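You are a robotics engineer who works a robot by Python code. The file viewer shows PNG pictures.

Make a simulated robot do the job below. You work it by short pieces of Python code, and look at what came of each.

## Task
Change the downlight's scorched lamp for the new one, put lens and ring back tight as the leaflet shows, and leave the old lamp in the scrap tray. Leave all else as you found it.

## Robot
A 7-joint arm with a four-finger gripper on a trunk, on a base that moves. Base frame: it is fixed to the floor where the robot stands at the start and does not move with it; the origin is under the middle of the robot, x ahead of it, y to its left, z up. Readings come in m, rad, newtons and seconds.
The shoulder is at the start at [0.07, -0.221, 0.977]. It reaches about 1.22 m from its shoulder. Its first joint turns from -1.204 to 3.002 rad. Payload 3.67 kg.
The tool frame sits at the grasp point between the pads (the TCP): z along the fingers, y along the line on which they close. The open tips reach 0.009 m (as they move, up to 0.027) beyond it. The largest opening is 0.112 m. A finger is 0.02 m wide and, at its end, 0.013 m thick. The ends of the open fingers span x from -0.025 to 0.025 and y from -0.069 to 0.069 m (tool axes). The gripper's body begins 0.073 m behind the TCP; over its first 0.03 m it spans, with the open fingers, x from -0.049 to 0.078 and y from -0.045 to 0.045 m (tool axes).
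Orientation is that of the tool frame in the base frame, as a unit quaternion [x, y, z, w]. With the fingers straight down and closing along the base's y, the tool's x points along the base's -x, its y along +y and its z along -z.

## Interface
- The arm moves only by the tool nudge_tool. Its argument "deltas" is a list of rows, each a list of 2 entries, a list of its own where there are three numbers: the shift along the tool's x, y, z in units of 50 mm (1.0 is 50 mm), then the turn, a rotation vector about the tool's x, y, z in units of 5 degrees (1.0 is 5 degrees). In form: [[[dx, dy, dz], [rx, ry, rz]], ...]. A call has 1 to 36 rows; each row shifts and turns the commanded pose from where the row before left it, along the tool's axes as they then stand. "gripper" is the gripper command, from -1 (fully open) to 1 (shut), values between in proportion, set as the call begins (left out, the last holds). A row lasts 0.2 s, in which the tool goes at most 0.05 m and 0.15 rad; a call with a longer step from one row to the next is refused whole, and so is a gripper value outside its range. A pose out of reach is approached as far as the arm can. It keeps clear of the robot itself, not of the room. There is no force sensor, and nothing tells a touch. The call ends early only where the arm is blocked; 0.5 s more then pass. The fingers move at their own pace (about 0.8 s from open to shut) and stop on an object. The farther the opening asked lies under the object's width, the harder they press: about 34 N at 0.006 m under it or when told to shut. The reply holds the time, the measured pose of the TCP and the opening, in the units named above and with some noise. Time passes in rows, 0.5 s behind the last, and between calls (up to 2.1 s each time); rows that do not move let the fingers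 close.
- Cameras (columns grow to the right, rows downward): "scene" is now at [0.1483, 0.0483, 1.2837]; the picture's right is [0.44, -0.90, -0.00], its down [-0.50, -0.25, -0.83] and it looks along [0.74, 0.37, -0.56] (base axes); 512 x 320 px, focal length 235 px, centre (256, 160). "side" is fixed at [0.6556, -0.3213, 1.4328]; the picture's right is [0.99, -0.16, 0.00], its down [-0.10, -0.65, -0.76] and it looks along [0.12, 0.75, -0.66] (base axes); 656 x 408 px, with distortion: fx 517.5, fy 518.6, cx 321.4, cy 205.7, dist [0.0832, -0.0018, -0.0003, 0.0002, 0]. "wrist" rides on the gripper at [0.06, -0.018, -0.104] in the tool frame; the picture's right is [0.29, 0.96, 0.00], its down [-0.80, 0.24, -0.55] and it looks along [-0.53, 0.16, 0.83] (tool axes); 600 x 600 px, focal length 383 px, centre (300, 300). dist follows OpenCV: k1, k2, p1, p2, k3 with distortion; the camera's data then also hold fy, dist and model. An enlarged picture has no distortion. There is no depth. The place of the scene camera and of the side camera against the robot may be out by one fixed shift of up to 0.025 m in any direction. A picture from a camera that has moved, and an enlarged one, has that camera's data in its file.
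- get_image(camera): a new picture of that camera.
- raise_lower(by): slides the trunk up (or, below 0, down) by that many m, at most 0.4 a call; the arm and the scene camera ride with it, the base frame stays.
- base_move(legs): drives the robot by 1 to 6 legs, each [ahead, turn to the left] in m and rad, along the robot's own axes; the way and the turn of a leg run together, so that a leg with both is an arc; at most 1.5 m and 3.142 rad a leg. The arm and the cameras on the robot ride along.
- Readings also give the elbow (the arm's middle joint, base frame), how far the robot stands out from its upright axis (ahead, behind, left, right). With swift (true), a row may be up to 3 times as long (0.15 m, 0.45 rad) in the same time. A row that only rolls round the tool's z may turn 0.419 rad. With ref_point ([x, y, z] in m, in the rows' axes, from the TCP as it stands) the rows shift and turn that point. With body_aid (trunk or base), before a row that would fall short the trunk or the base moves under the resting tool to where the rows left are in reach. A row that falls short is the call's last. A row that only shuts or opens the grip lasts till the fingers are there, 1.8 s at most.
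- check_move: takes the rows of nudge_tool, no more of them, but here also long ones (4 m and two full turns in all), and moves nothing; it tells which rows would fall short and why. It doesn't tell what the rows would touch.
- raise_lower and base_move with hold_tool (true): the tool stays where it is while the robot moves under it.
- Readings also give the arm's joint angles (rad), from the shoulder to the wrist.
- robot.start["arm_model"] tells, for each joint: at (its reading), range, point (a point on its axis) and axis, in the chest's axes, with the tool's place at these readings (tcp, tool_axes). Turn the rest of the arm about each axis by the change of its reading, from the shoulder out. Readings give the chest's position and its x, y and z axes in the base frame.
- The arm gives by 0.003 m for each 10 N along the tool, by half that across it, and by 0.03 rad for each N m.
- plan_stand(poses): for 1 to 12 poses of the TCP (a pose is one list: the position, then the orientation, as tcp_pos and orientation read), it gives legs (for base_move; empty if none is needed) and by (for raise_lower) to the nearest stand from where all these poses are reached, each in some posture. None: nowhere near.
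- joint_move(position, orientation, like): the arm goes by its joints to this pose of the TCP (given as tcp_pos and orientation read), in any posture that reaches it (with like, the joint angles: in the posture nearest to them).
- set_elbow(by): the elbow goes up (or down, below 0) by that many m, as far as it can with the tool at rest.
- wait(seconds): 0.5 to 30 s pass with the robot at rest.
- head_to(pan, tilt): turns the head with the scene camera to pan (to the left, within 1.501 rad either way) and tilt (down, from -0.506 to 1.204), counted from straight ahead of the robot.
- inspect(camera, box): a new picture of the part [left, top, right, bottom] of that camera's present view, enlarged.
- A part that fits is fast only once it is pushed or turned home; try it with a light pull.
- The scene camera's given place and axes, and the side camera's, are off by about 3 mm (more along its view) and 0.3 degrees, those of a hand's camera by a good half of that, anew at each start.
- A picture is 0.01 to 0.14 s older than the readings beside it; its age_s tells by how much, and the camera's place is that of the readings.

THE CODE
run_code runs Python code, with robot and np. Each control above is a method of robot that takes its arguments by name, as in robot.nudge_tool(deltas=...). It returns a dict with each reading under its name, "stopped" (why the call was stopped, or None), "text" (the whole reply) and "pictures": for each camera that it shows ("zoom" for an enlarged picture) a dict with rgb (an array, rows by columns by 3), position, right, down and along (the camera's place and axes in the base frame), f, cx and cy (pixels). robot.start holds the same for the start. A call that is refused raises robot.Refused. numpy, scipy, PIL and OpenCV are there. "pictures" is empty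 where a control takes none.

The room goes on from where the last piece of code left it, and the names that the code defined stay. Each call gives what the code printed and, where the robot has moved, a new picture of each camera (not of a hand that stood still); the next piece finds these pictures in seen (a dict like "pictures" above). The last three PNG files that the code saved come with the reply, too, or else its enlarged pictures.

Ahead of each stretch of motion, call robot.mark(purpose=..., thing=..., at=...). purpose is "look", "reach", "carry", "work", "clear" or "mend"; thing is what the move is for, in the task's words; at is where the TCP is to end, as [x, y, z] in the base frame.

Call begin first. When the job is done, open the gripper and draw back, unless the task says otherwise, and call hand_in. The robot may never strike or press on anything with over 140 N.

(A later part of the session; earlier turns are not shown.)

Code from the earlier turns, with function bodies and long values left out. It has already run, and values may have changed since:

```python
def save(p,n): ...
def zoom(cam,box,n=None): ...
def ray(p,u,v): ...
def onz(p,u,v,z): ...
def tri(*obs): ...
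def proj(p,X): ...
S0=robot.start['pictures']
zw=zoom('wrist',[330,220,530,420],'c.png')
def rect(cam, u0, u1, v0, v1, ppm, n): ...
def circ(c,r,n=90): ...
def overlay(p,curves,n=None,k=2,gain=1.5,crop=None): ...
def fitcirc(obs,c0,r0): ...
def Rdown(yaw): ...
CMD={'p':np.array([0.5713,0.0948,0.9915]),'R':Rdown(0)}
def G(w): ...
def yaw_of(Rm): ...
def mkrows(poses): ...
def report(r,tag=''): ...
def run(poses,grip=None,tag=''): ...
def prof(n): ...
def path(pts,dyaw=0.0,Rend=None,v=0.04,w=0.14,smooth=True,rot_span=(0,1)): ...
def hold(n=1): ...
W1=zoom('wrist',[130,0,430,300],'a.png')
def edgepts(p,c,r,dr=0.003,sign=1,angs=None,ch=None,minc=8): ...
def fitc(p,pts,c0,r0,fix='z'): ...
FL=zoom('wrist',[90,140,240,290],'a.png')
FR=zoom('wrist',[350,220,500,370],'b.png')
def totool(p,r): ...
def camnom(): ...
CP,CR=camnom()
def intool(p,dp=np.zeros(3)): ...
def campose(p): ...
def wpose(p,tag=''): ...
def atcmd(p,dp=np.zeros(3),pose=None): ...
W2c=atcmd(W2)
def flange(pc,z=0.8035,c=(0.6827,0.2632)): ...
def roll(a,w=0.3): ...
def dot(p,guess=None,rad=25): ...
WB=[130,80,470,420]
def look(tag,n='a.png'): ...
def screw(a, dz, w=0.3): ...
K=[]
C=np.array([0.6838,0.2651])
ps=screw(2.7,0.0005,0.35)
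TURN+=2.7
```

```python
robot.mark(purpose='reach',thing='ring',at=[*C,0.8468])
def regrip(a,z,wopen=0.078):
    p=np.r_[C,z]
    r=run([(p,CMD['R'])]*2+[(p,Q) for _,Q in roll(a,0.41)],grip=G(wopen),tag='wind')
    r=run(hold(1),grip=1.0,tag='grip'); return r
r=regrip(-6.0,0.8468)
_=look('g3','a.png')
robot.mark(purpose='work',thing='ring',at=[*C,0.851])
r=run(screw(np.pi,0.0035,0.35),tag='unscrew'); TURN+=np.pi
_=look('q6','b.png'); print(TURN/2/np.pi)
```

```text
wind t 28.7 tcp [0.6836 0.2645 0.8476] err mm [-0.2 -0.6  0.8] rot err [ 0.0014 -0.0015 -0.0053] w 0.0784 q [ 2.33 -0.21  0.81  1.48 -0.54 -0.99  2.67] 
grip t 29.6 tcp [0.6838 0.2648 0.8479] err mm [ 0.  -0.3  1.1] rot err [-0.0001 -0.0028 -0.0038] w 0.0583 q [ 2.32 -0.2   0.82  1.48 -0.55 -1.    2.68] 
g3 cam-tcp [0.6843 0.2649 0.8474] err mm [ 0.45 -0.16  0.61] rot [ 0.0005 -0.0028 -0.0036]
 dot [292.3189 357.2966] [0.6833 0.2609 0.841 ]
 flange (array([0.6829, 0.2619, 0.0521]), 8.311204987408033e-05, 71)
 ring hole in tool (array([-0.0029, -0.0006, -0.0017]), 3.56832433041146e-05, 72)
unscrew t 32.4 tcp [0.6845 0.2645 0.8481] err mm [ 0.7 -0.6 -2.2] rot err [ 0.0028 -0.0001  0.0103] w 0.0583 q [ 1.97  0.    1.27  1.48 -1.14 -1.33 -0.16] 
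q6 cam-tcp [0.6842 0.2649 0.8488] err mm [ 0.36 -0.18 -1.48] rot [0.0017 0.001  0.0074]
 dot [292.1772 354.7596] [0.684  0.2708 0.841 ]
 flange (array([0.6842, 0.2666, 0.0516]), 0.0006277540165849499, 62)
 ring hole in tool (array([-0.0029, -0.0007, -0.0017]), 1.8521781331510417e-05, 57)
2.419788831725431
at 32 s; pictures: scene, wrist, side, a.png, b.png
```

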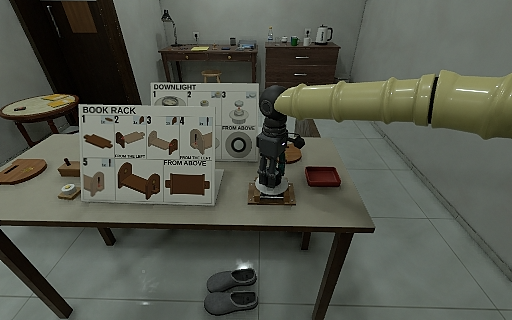

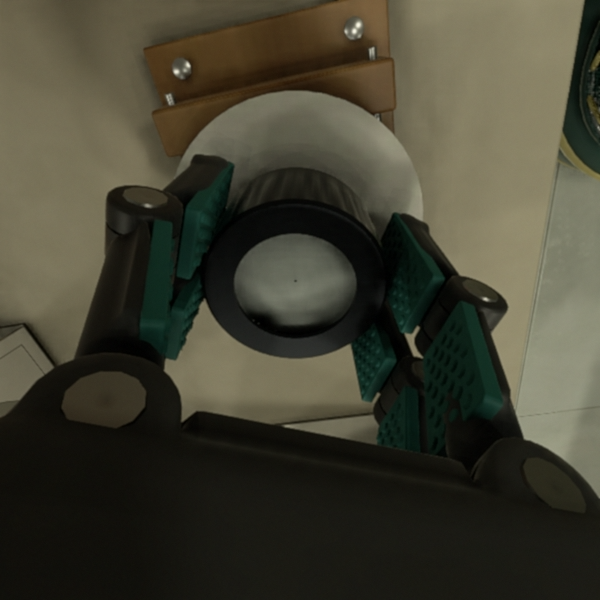

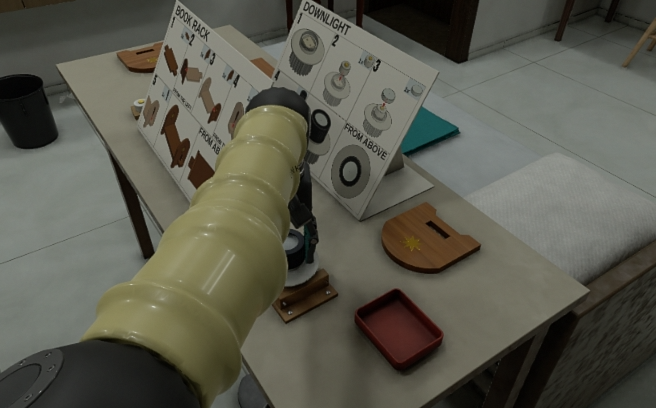

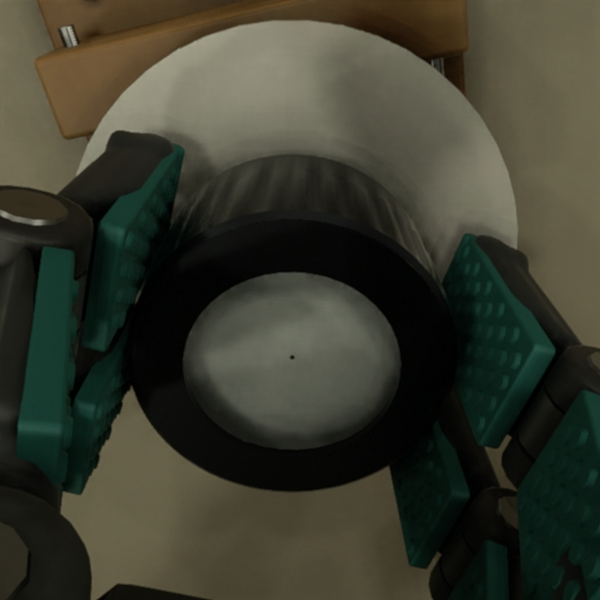

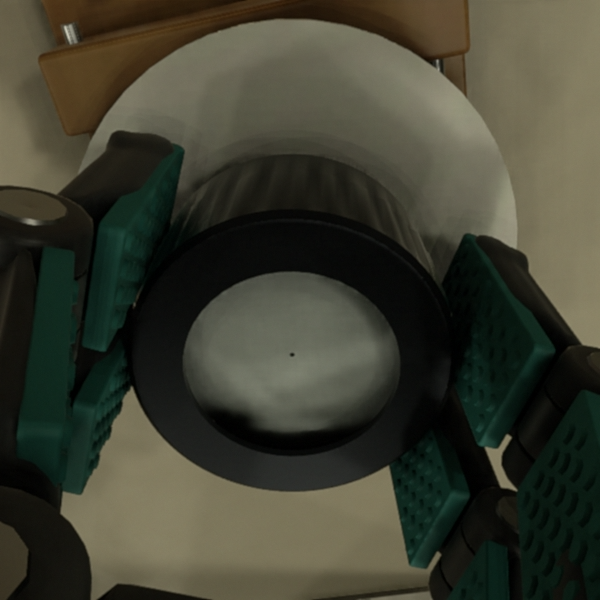

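```python
ps=screw(2.8,0.001,0.35); print(robot.check_move(deltas=mkrows(ps))['text'])
r=run(ps,tag='unscrew'); TURN+=2.8
_=look('q7','b.png'); print(TURN/2/np.pi)
zoom('scene',[235,150,310,210],'c.png');
```

```text
every row is in reach
unscrew t 34.9 tcp [0.6838 0.265  0.8503] err mm [ 0.  -0.1 -1. ] rot err [-0.     -0.      0.0058] w 0.0583 q [ 1.78  0.04  1.5   1.48 -1.36 -1.53 -2.89] 
q7 cam-tcp [0.686  0.265  0.8483] err mm [ 2.21 -0.1  -2.97] rot [-0.0004  0.0007  0.0026]
 dot [291.79   352.7173] [0.6816 0.2597 0.841 ]
 flange (array([0.6818, 0.2613, 0.0531]), 8.980577437029194e-05, 76)
 ring hole in tool (array([-0.0029, -0.0007, -0.0015]), 5.444147997150234e-05, 57)
2.8654226723827376
at 35 s; pictures: scene, wrist, side, b.png, c.png
```

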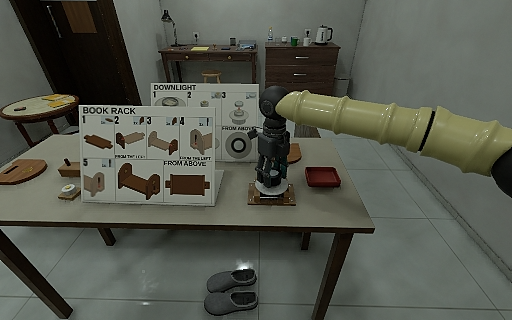

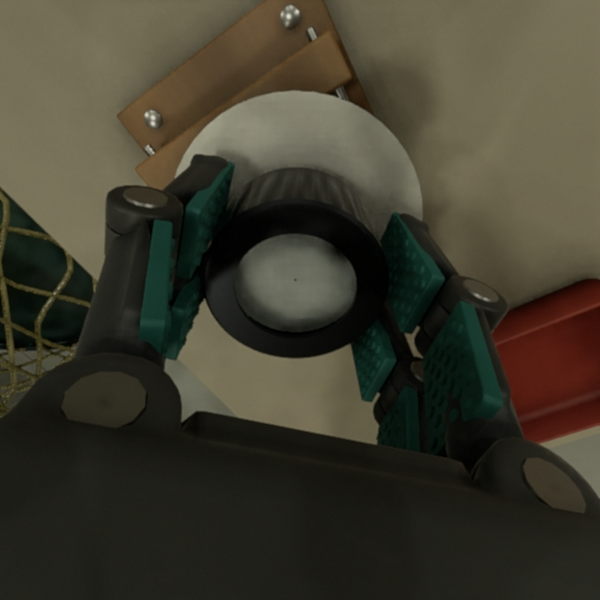

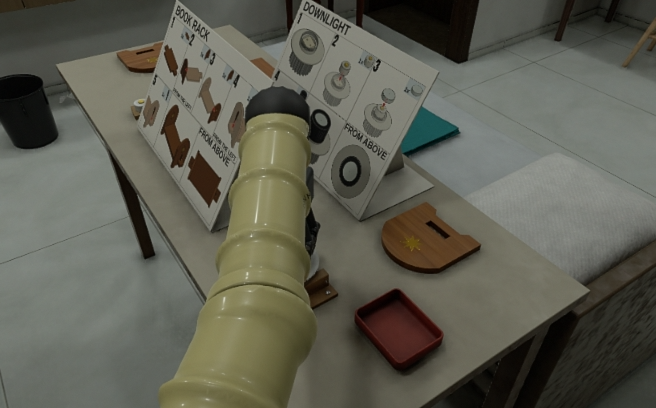

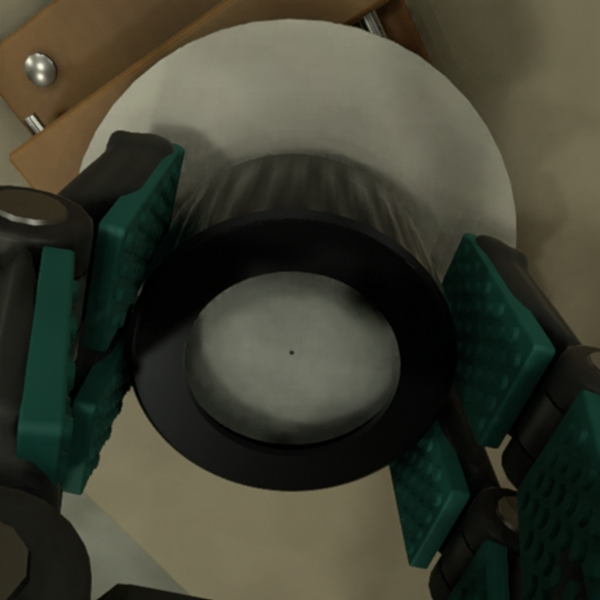

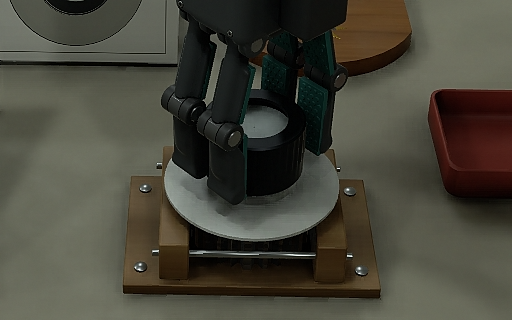

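```python
robot.mark(purpose='reach',thing='ring',at=[*C,0.8487])
r=regrip(-6.0,0.8487)
_=look('g4','a.png')
robot.mark(purpose='work',thing='ring',at=[*C,0.853])
r=run(screw(2.0,0.0035,0.35),tag='unscrew'); TURN+=2.0
_=look('q8','b.png'); print(TURN/2/np.pi)
```

```text
wind t 39.0 tcp [0.6836 0.2648 0.8498] err mm [-0.2 -0.3  1.1] rot err [ 0.0032  0.0055 -0.0035] w 0.0779 q [ 2.31 -0.2   0.83  1.48 -0.56 -1.01  2.74] 
grip t 39.9 tcp [0.684  0.2656 0.8489] err mm [0.2 0.5 0.2] rot err [-0.0027  0.003   0.0008] w 0.0582 q [ 2.31 -0.2   0.82  1.48 -0.56 -1.01  2.74] 
g4 cam-tcp [0.6844 0.2643 0.85  ] err mm [ 0.56 -0.76  1.31] rot [-0.0025  0.0038  0.0006]
 dot [292.3139 349.0097] [0.6829 0.2617 0.841 ]
 flange (array([0.6829, 0.2626, 0.052 ]), 8.78055828247605e-05, 72)
 ring hole in tool (array([-0.0025, -0.0009, -0.0009]), 3.578333814757001e-05, 87)
unscrew t 42.0 tcp [0.6844 0.2637 0.853 ] err mm [ 0.6 -1.4  0.8] rot err [-0.0014 -0.0043  0.0028] w 0.0582 q [ 2.08 -0.04  1.14  1.48 -1.   -1.23  0.99] 
q8 cam-tcp [0.685  0.2648 0.8528] err mm [ 1.18 -0.26  0.64] rot [-0.0005 -0.003   0.0024]
 dot [296.8688 342.8198] [0.6873 0.2668 0.841 ]
 flange (array([0.6858, 0.2659, 0.052 ]), 0.00014162581858058118, 54)
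 ring hole in tool (array([-0.0027, -0.0009, -0.0009]), 2.091588079838544e-05, 28)
3.1837325585665286
at 42 s; pictures: scene, wrist, side, a.png, b.png
```

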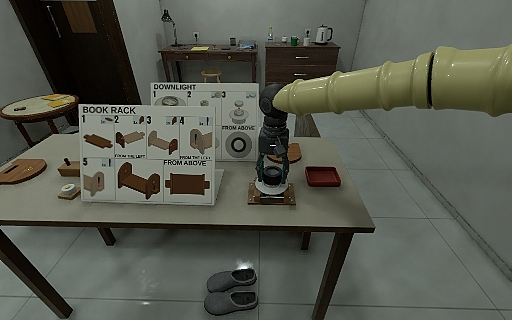

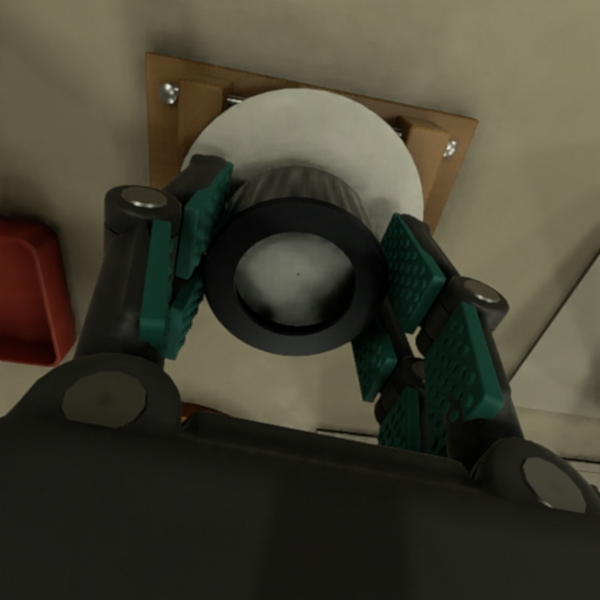

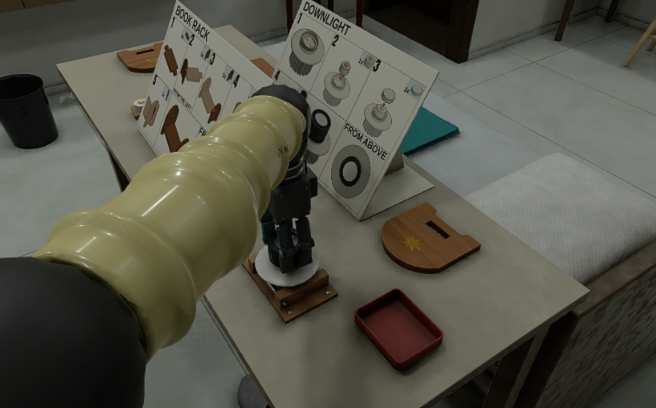

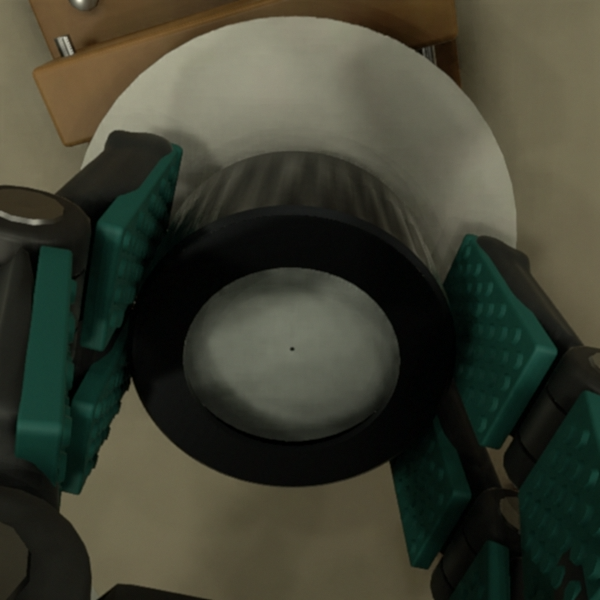

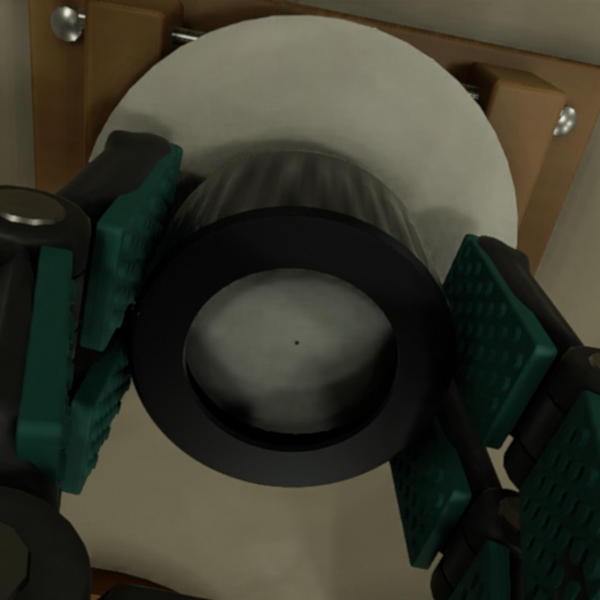

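```python
W8=_
# camera offset from the half-turn calibration
DP=np.array([0.0034,0.0002,0.0])
def fix(pc):
    q=dict(pc); M=np.stack([pc['right'],pc['down'],pc['along']],1)@CR.T; q['position']=pc['position']+M@DP; return q
W1c=fix(atcmd(W1,pose=(np.array([0.685,0.265,0.90]),Rdown(-1.95))))
zwc=fix(atcmd(zw,pose=(np.array([0.5713,0.0948,0.9915]),Rdown(0))))
print('screw nr',tri((zwc,90,181),(fix(W8),67,24)))
print('corner fl',tri((zwc,522,82),(W1c,365,-12)))
print('screw fl',tri((W1c,101,198),(fix(K[0]),33,84)))
print('dot',tri((W1c,328.5,437.5),(fix(K[0]),295.27,366.18),(fix(K[1]),293.6,360.23),(fix(K[2]),290.46,366.13)))
for z in (0.802,0.804,0.806): 
    pts=edgepts(W1c,(*C,z),0.0522,sign=-1,minc=4); print(z,fitc(W1c,pts,(*C,z),0.052), fitc(fix(W2c),edgepts(fix(W2c),(*C,z),0.0522,sign=-1,minc=4),(*C,z),0.052))
t=intool(W8,DP)
pts=edgepts(t,(0.0008,-0.0007,-0.001),0.0296,sign=1,minc=2); print('ring top outer',fitc(t,pts,(0.0008,-0.0007,-0.001),0.0296,fix='r'))
for z in (0.032,0.034,0.036): print(z,proj(t,circ((0.0008,-0.0007,z),0.0296,360))[:,1].min())
T0=np.array([0.685,-0.050]); eD=np.array([0.908,0.418]); eL=np.array([-0.418,0.908])
def tb(d,l): return T0+d*eD+l*eL
print(tb(0.095,0.065),tb(0.095,0.148))
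overlay(zoom('scene',[235,150,385,240]),[circ((*(tb(0.095,0.065)+[0.006,-0.002]),0.761),0.03),circ((*(tb(0.095,0.148)+[0.006,-0.002]),0.761),0.023)],'a.png');
```

```text
screw nr (array([0.6772, 0.191 , 0.7671]), [0.0005413800295147235, 0.0005413800295146206])
corner fl (array([0.6707, 0.374 , 0.6527]), [0.03547903159217764, 0.035479031592177614])
screw fl (array([0.6239, 0.3108, 0.7666]), [0.0004980093087834482, 0.0004980093087832727])
dot (array([0.6837, 0.2653, 0.8423]), [0.0009347438404012608, 0.00044836380575642617, 0.00010355114597360381, 0.0005584102328414308])
0.802 (array([0.6836, 0.266 , 0.0526]), 3.8565483805819145e-05, 100) (array([0.6838, 0.2647, 0.053 ]), 7.016770212658896e-05, 79)
0.804 (array([0.6837, 0.2666, 0.0521]), 3.609292371522729e-05, 100) (array([0.684 , 0.2656, 0.0523]), 7.370816870549274e-05, 80)
0.806 (array([0.6838, 0.2672, 0.0516]), 4.275566728459412e-05, 100) (array([0.6841, 0.2665, 0.0516]), 6.639786104557094e-05, 75)
ring top outer (array([ 0.0007, -0.0006,  0.0003]), 4.684395052269481e-05, 94)
0.032 152.30412680207485
0.034 149.66475178233344
0.036 147.08983306728754
[0.7441 0.0487] [0.7094 0.1241]
at 42 s; pictures: a.png
```

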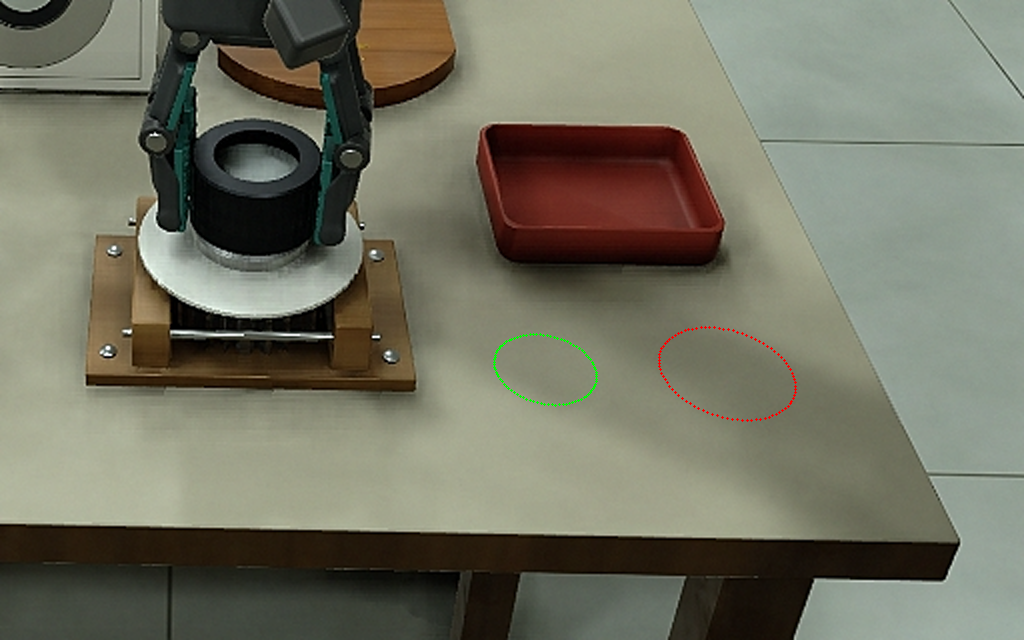

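```python
RING=tb(0.09,0.06); LENS=tb(0.10,0.152)
robot.mark(purpose='carry',thing='ring',at=[*RING,0.793])
r=run(path([[C[0],C[1]+0.0006,0.893]],v=0.012),tag='lift')
zoom('scene',[240,145,310,210],'a.png');zoom('side',[240,200,340,300],'b.png');
```

```text
lift t 43.2 tcp [0.6844 0.2648 0.8946] err mm [ 0.6 -0.9  1.6] rot err [ 0.0006 -0.004   0.0008] w 0.0582 q [ 2.11 -0.03  1.18  1.46 -0.97 -1.28  0.97]
at 43 s; pictures: scene, wrist, side, a.png, b.png
```

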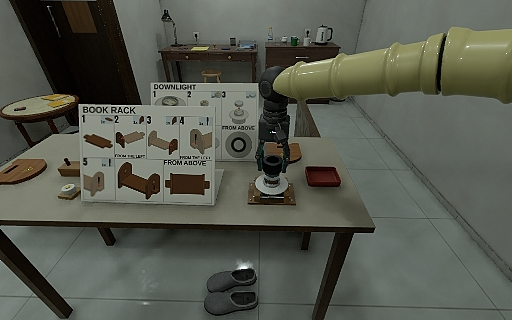

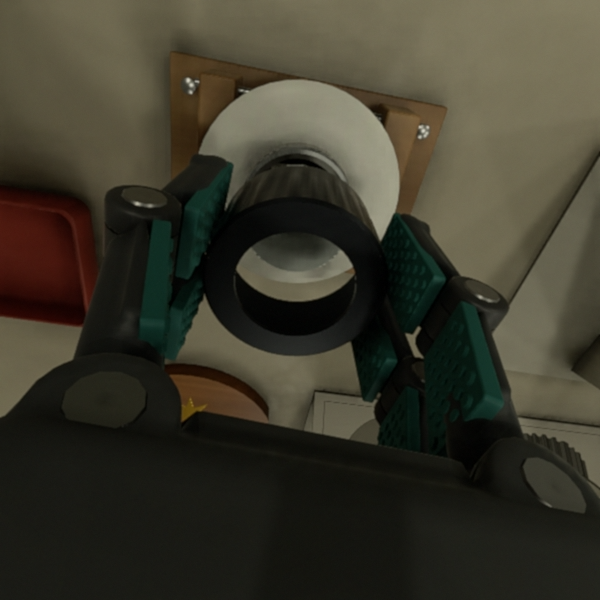

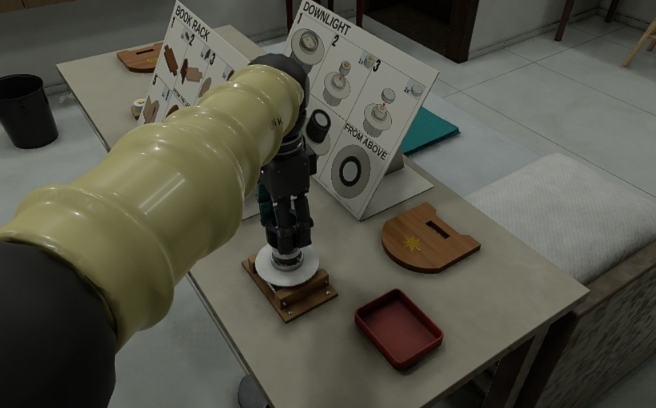

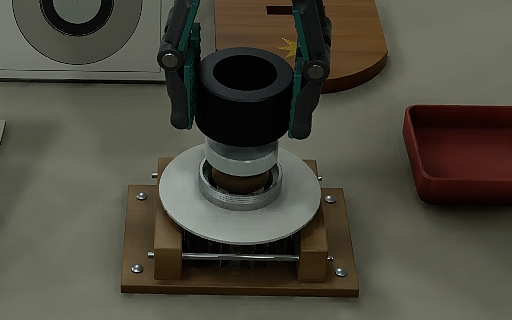

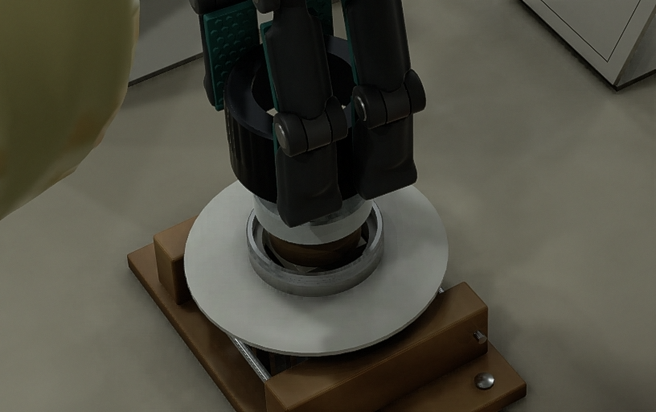

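```python
mid=(C+RING)/2
ps=path([[*(C*0.8+RING*0.2),0.897],[*(C*0.2+RING*0.8),0.865],[*RING,0.825],[*RING,0.800]],dyaw=0.12)
ps+=[(np.r_[RING,0.795],ps[-1][1]),(np.r_[RING,0.792],ps[-1][1])]
print(robot.check_move(deltas=mkrows(ps))['text'])
r=run(ps,tag='place ring')
p=zoom('wrist',WB,'a.png'); wpose(p)
zoom('scene',[290,170,360,225],'b.png');
Lc=zoom('scene',[248,160,296,200],'c.png')
```

```text
every row is in reach
place ring t 45.7 tcp [0.7419 0.0402 0.792 ] err mm [ 0.3 -1.9  0. ] rot err [ 0.0039  0.0009 -0.0031] w 0.0582 q [ 2.03  0.32  1.03  1.68 -1.14 -1.18  0.72] 
 cam-tcp [0.7416 0.0409 0.7912] err mm [-0.07 -1.2  -0.78] rot [ 0.0052  0.002  -0.0062]
at 46 s; pictures: scene, wrist, side, a.png, b.png, c.png
```

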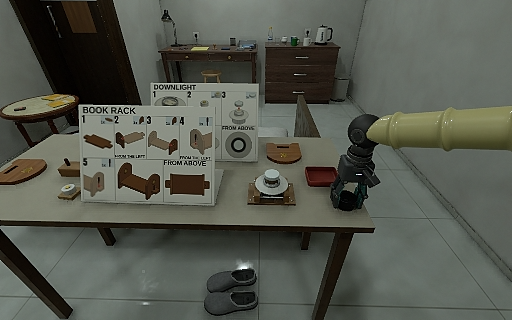

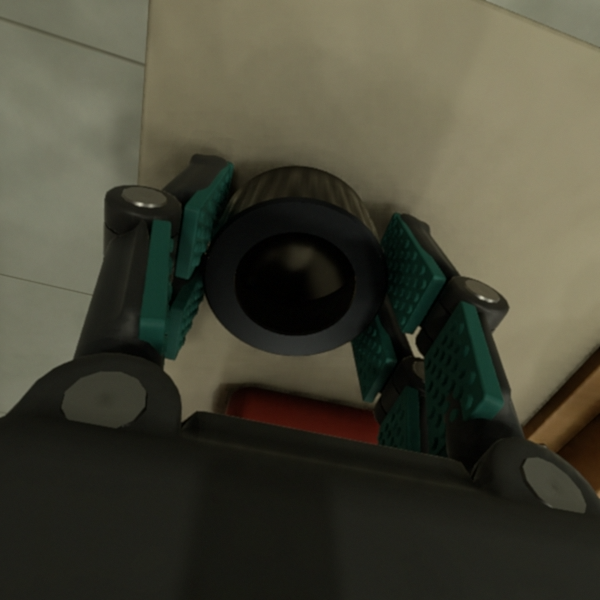

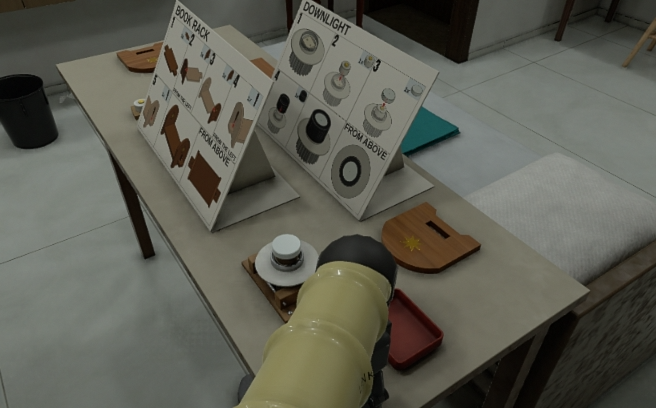

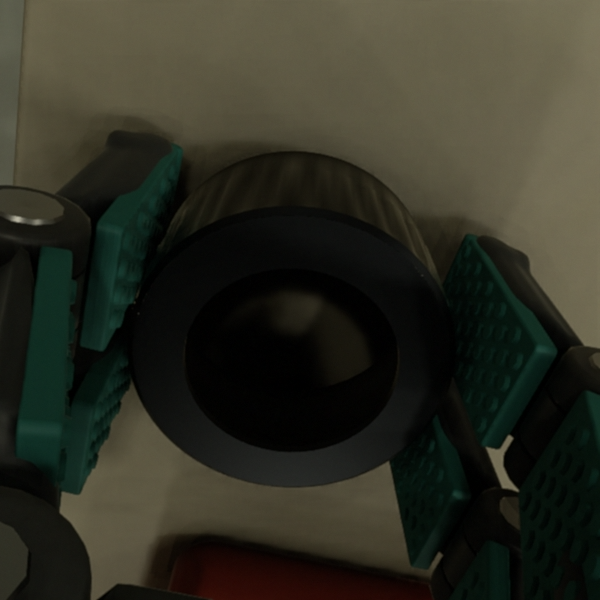

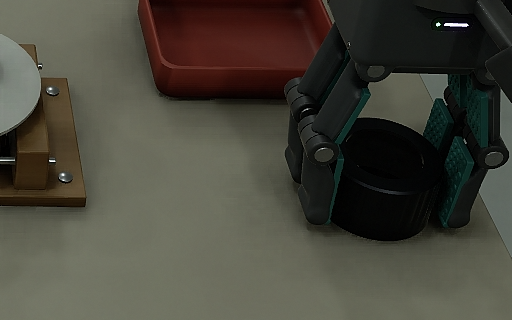

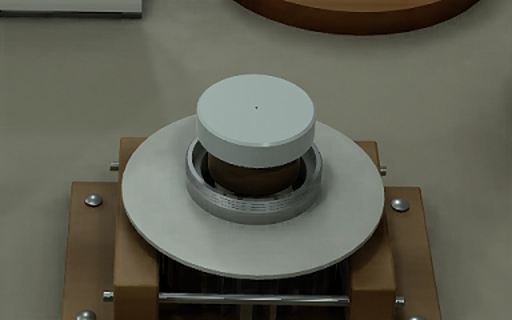

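```python
Ls=zoom('side',[255,225,320,290],'a.png')
def tipfit(p,L,Rr):
    t=intool(p,DP); out=[]
    for pts in (L,Rr):
        for uv,x in pts:
            o,d=ray(t,*uv); out.append(o+d*(x-o[0])/d[0])
    return np.array(out)
print(tipfit(S0['wrist'],[((131.5,148),.025),((124,292),-.025)],[((481,252),.025),((413.5,357),-.025)]))
print(tipfit(FL,[((357,50),.025),((292,590),-.025)],[])); print(tipfit(FR,[],[((367,48),.025),((132,480),-.025)]))
t=intool(W8,DP)
for z in (0.021,0.023,0.025,0.027): print(z,onz(t,184,146,z),onz(t,468,234,z))
# scene camera bias from the lens dot
def shifted(p,b): q=dict(p); q['position']=np.array(p['position'])+b; return q
X=np.array([0.6838,0.2651,0.8423])
o,d=ray(Lc,*dot(Lc,(256,107),8)); bc=(X-o)-d*((X-o)@d); print('scene bias',bc)
Lcc=shifted(Lc,bc)
overlay(Lcc,[circ((*C,0.8413),0.0225),circ((*C,0.8305),0.0225),circ((*C,0.8165),0.0265),circ((*C,0.804),0.0265),circ((*C,0.804),0.0522),circ((*C,0.813),0.018)],'b.png',k=3,crop=(110,50,400,290));
```

```text
[[ 0.025  -0.0577  0.013 ]
 [-0.025  -0.0567  0.0105]
 [ 0.025   0.0578  0.0127]
 [-0.025   0.0573  0.0129]]
[[ 0.025  -0.0463  0.0222]
 [-0.025  -0.0454  0.0188]]
[[ 0.025   0.0461  0.0216]
 [-0.025   0.045   0.0195]]
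0.021 [ 0.0273 -0.0289  0.021 ] [0.027  0.0271 0.021 ]
0.023 [ 0.0267 -0.0291  0.023 ] [0.0264 0.0278 0.023 ]
0.025 [ 0.0262 -0.0292  0.025 ] [0.0258 0.0285 0.025 ]
0.027 [ 0.0256 -0.0294  0.027 ] [0.0252 0.0292 0.027 ]
scene bias [-0.0053  0.0051 -0.0041]
at 46 s; pictures: a.png, b.png
```

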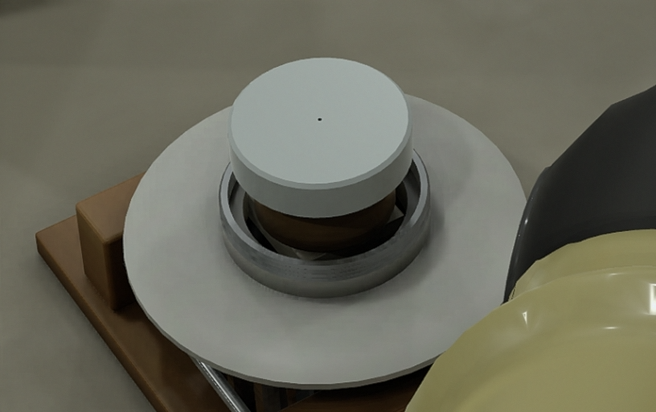

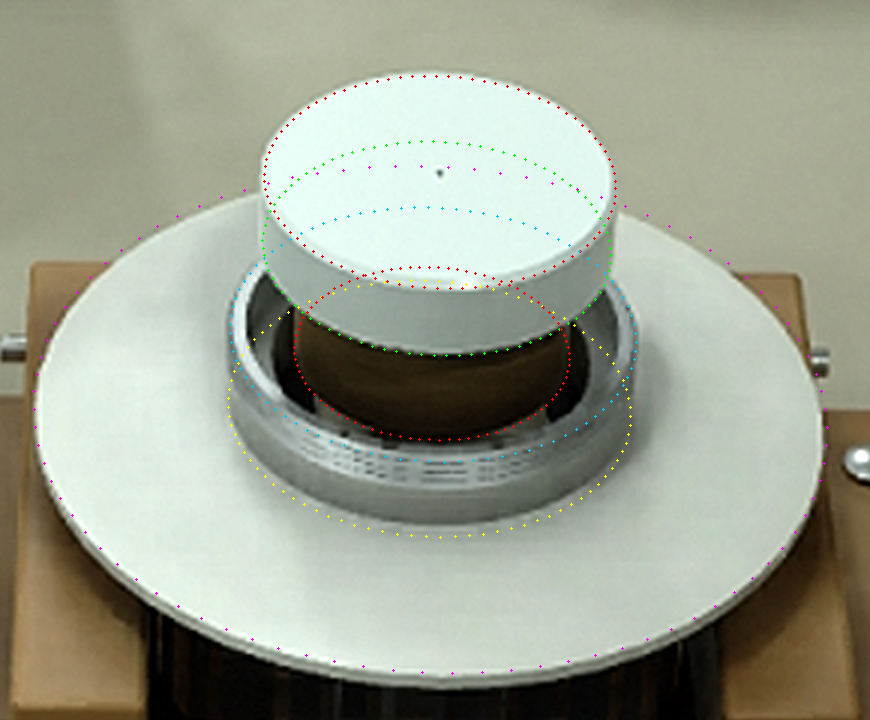

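```python
robot.mark(purpose='clear',thing='ring',at=[*RING,0.835])
r=run(hold(1),grip=G(0.074),tag='release')
robot.mark(purpose='reach',thing='lens',at=[*C,0.8595])
C1=C+[0,0.0006]
ps=path([[*RING,0.835],[*(C*0.2+RING*0.8),0.872],[*(C*0.8+RING*0.2),0.895],[*C1,0.883],[*C1,0.8595]],v=0.038)
r=run(ps,tag='at lens')
W9=fix(atcmd(zoom('wrist',WB,'a.png'))); wpose(seen['wrist']) if 0 else None
d=dot(W9,(293,330),40); print(d,onz(W9,*d,0.8423))
Y0=yaw_of(CMD['R']); print(Y0)
zoom('scene',[240,150,304,205],'b.png');
RINGc=zoom('scene',[315,175,379,225],'c.png')
```

```text
release t 46.4 tcp [0.742  0.04   0.7917] err mm [ 0.4 -2.1 -0.3] rot err [-0.002  -0.0004  0.0008] w 0.0744 q [ 2.03  0.32  1.03  1.68 -1.14 -1.18  0.72] 
at lens t 49.0 tcp [0.6845 0.2659 0.8599] err mm [0.7 0.2 0.4] rot err [-0.002  -0.0004  0.0008] w 0.0744 q [ 2.07 -0.03  1.16  1.47 -1.   -1.25  0.87] 
[291.4783 325.6054] [0.6842 0.2653 0.8423]
0.4323889803846888
at 49 s; pictures: scene, wrist, side, a.png, b.png, c.png
```

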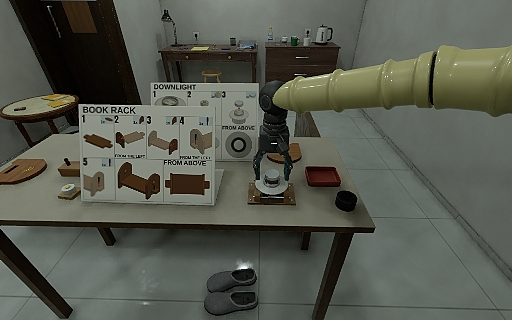

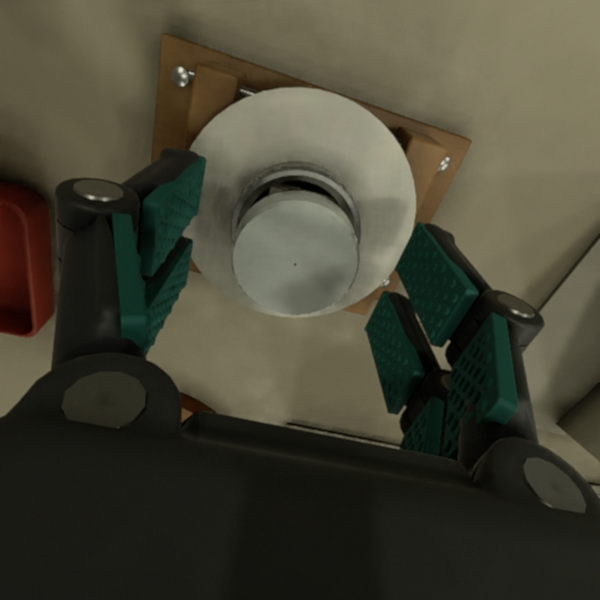

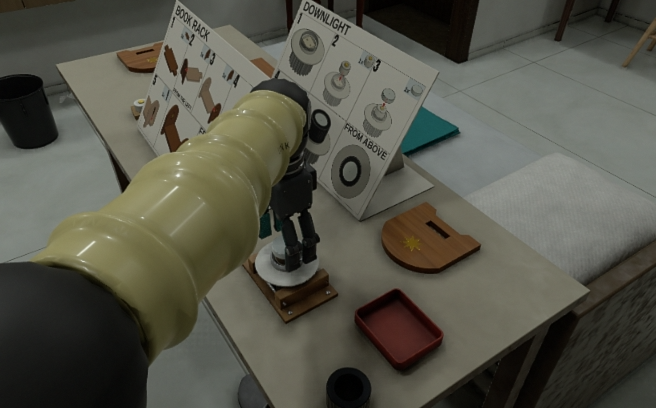

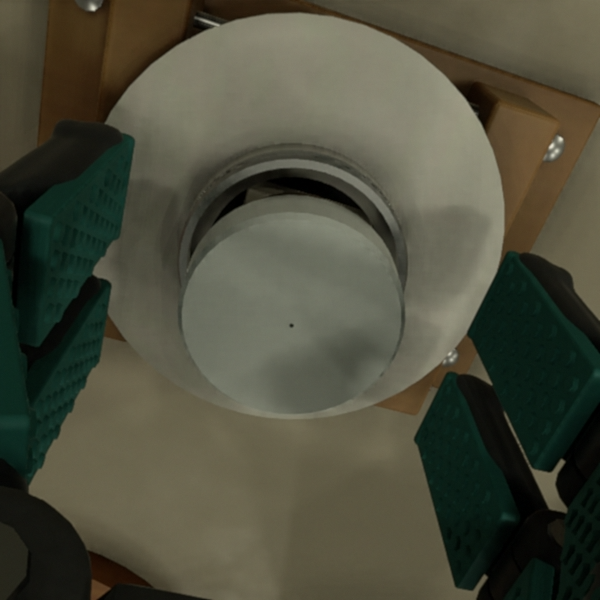

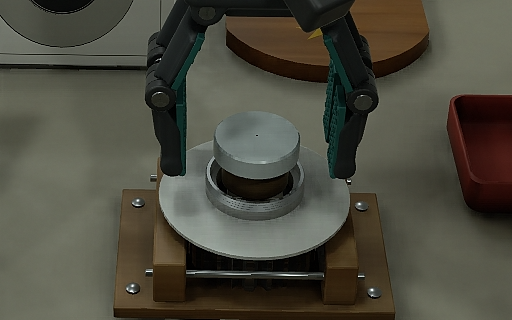

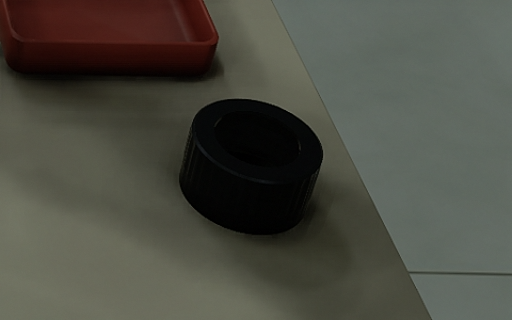

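```python
r=run(hold(1),grip=1.0,tag='grip lens')
W10=fix(atcmd(zoom('wrist',WB,'a.png'))); d=dot(W10,(293,330),40); print(d)
zoom('scene',[248,160,296,200],'b.png');
LENS_GRIP=(CMD['p'].copy(),CMD['R'],d)
```

```text
grip lens t 50.0 tcp [0.6838 0.2649 0.8602] err mm [ 0.  -0.8  0.7] rot err [-0.0004  0.002   0.0008] w 0.0446 q [ 2.07 -0.03  1.16  1.47 -1.   -1.25  0.87] 
[293.3288 322.2265]
at 50 s; pictures: scene, wrist, side, a.png, b.png
```

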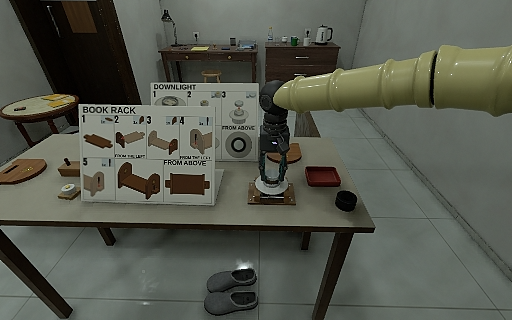

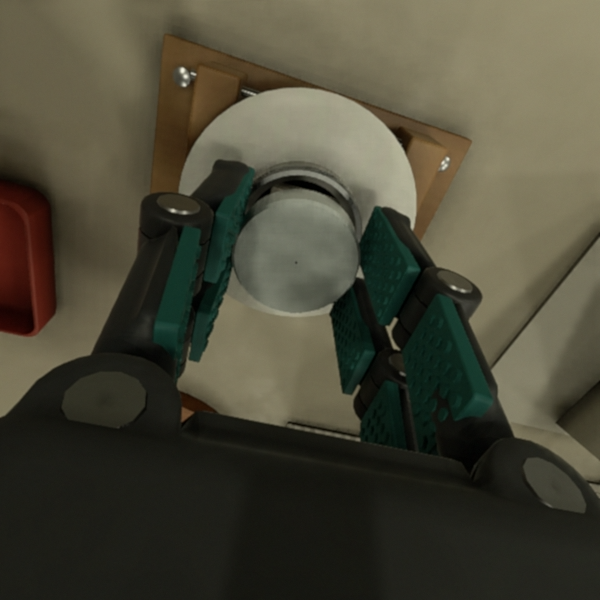

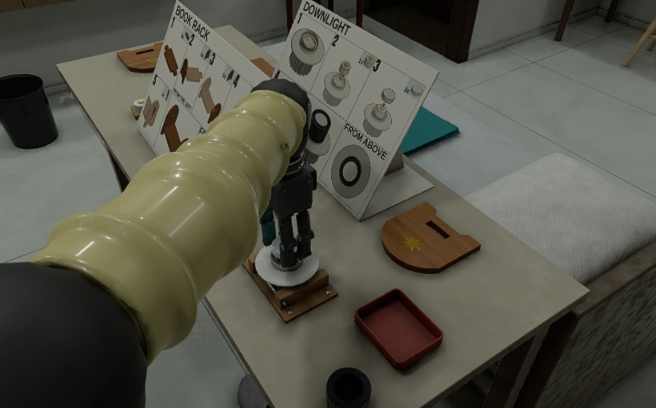

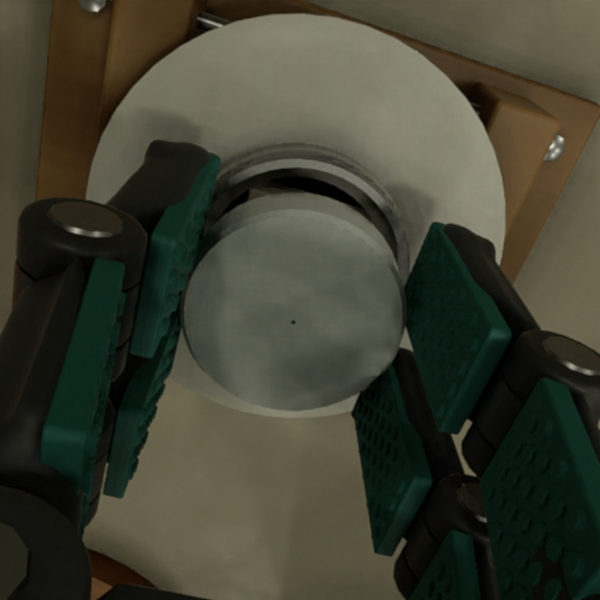

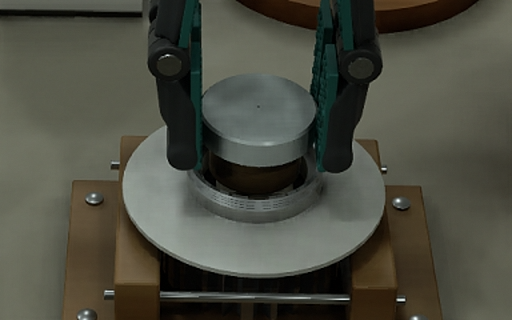

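```python
robot.mark(purpose='carry',thing='lens',at=[*LENS,0.7875])
Q=CMD['R']
ps=[(np.r_[C1,z],Q) for z in (0.862,0.868)]
CMD_save=dict(CMD); CMD['p']=ps[-1][0]
ps+=path([[*C1,0.885],[*(C*0.6+LENS*0.4),0.892],[*(C*0.12+LENS*0.88),0.865],[*LENS,0.825],[*LENS,0.794]],v=0.033)
CMD.update(CMD_save)
ps+=[(np.r_[LENS,z],Q) for z in (0.79,0.7875)]
r=run(ps,tag='place lens')
p=zoom('wrist',WB,'a.png'); wpose(p); print(dot(p,(293,325),30))
zoom('scene',[290,175,360,225],'b.png');
Oc=zoom('scene',[250,162,294,196],'c.png')
```

```text
place lens t 53.1 tcp [0.7124 0.1295 0.7868] err mm [ 0.1 -0.3 -0.7] rot err [-0.0004  0.002   0.0008] w 0.0446 q [ 2.03  0.18  1.06  1.65 -1.12 -1.15  0.82] 
 cam-tcp [0.7129 0.1276 0.7876] err mm [ 0.6  -2.21  0.1 ] rot [ 0.0009  0.0009 -0.0009]
[293.3407 322.3033]
at 53 s; pictures: scene, wrist, side, a.png, b.png, c.png
```

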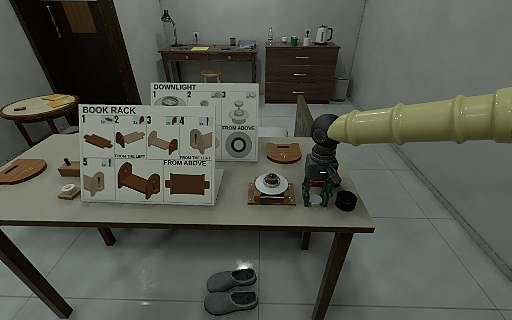

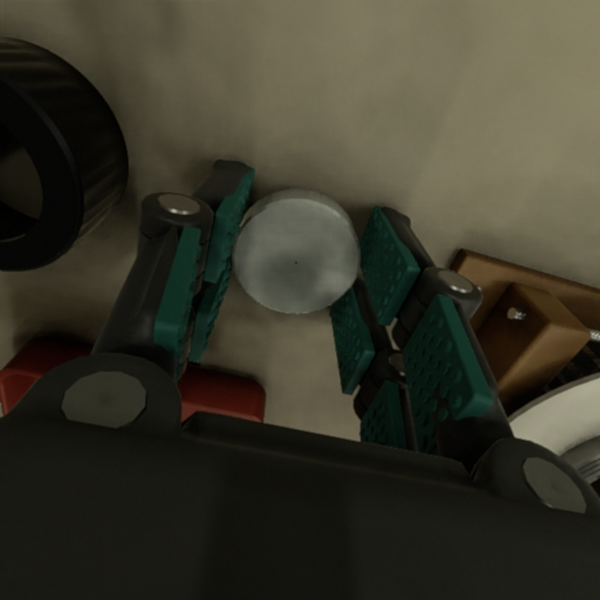

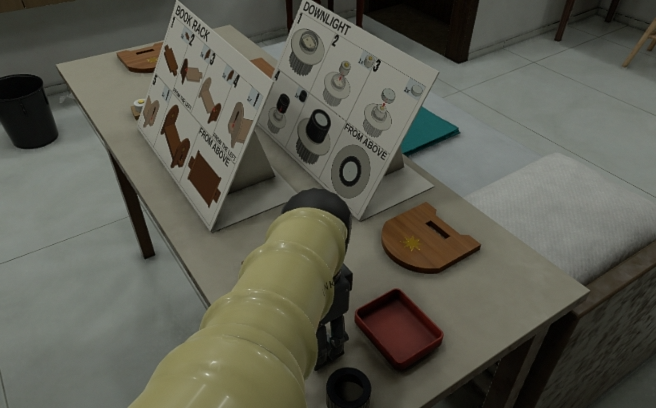

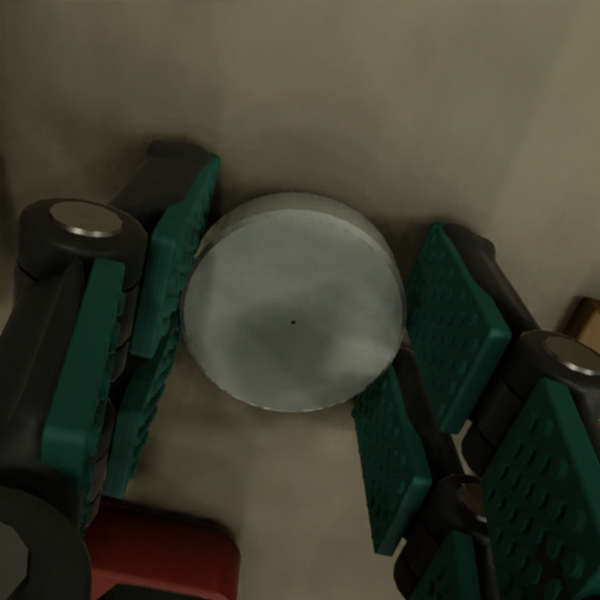

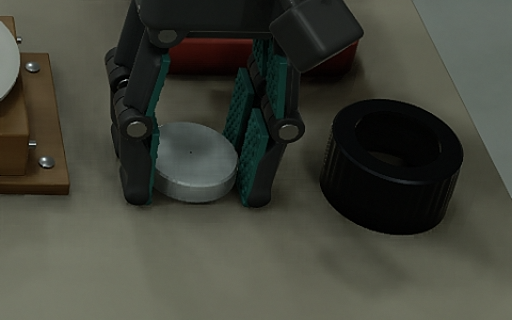

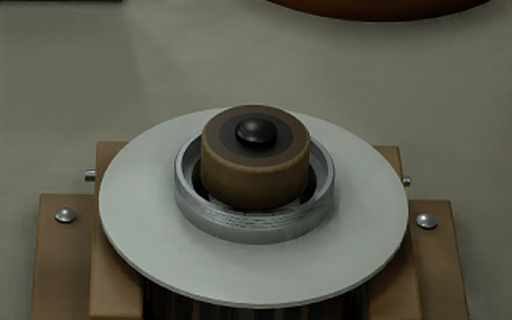

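```python
Wr=fix(atcmd(zoom('wrist',[0,20,270,290])))
ov=overlay(Wr,[circ((*(RING+[0.0005,-0.0005]),0.7585),0.0296),circ((*(RING+[0.0005,-0.0005]),0.792),0.0296),circ((*(RING+[0.0005,-0.0005]),0.792),0.0195)],'a.png',k=1,gain=2.5)
Occ=shifted(Oc,bc)
overlay(Occ,[circ((*C,0.8303),0.018),circ((*C,0.813),0.018),circ((*C,0.8165),0.0265),circ((*C,0.836),0.007),circ((*C,0.804),0.0522)],'b.png',k=3,crop=(90,80,420,310));
zoom('side',[255,230,320,290],'c.png');
```

```text
at 53 s; pictures: a.png, b.png, c.png
```

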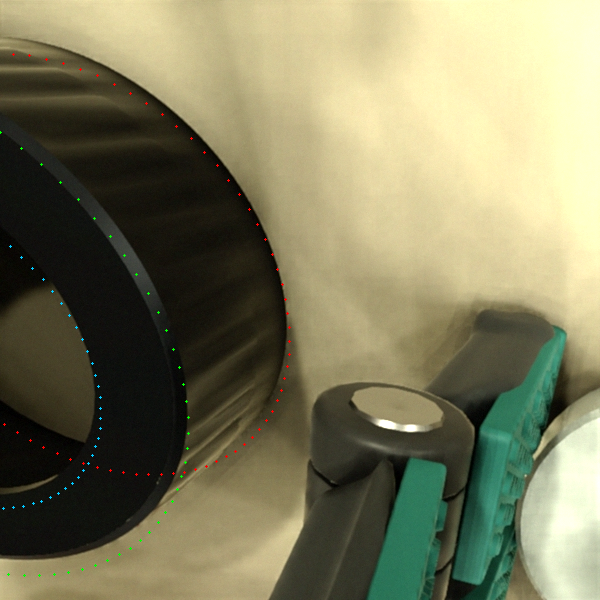

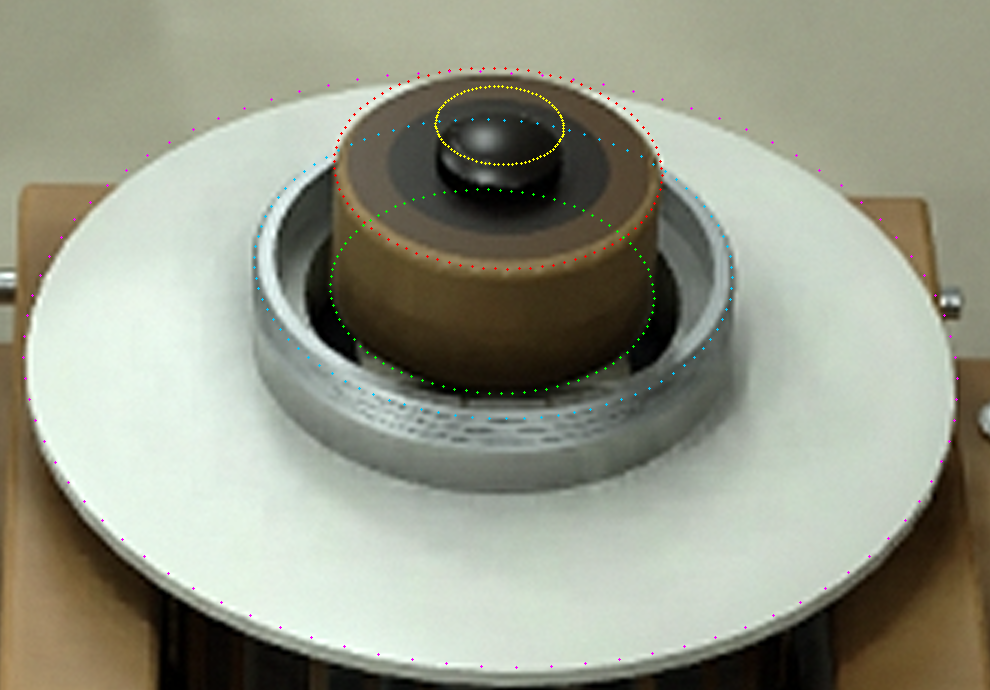

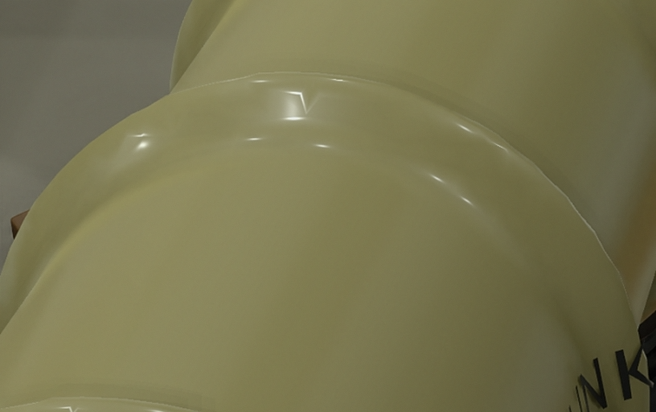

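```python
robot.mark(purpose='clear',thing='lens',at=[*LENS,0.82])
r=run(hold(1),grip=G(0.06),tag='release')
robot.mark(purpose='reach',thing='old lamp',at=[*C,0.8485])
C2=C+[0.0,0.0003]
ps=path([[*LENS,0.825],[*(C*0.15+LENS*0.85),0.862],[*(C*0.75+LENS*0.25),0.885],[*C2,0.873],[*C2,0.8485]],v=0.035)
r=run(ps,tag='at lamp')
W11=fix(atcmd(zoom('wrist',WB,'a.png'))); wpose(W11)
def lampfit(pc,c,z,r0=0.018,sign=0,angs=None,minc=2,dr=0.003):
    pts=edgepts(pc,(*c,z),r0,dr=dr,sign=sign,minc=minc,angs=angs); return fitc(pc,pts,(*c,z),r0)
print('flange',flange(W11,0.804,C)); print('halo',lampfit(W11,C,0.8303,0.0125,1,minc=1,dr=0.002))
overlay(W11,[circ((*C,0.8303),0.018),circ((*C,0.8303),0.0125),circ((*C,0.8165),0.0265),circ((*C,0.804),0.0522)],'b.png',k=2,crop=(90,0,510,450));
zoom('scene',[248,160,296,200],'c.png');
```

```text
release t 53.6 tcp [0.7126 0.1294 0.7866] err mm [ 0.3 -0.4 -0.9] rot err [-0.0004  0.002   0.0008] w 0.0599 q [ 2.03  0.18  1.06  1.65 -1.12 -1.15  0.82] 
at lamp t 55.8 tcp [0.6828 0.2658 0.8476] err mm [-1.   0.4 -0.9] rot err [-0.0004  0.002  -0.0011] w 0.0599 q [ 2.06 -0.03  1.16  1.48 -1.01 -1.24  0.88] 
 cam-tcp [0.6806 0.2642 0.8485] err mm [-3.17 -1.24  0.  ] rot [ 0. -0.  0.]
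flange (array([0.6848, 0.2647, 0.0522]), 5.3660752072783036e-05, 85)
halo (array([0.6852, 0.2651, 0.0123]), 2.8517784193899526e-05, 120)
at 56 s; pictures: scene, wrist, side, a.png, b.png, c.png
```

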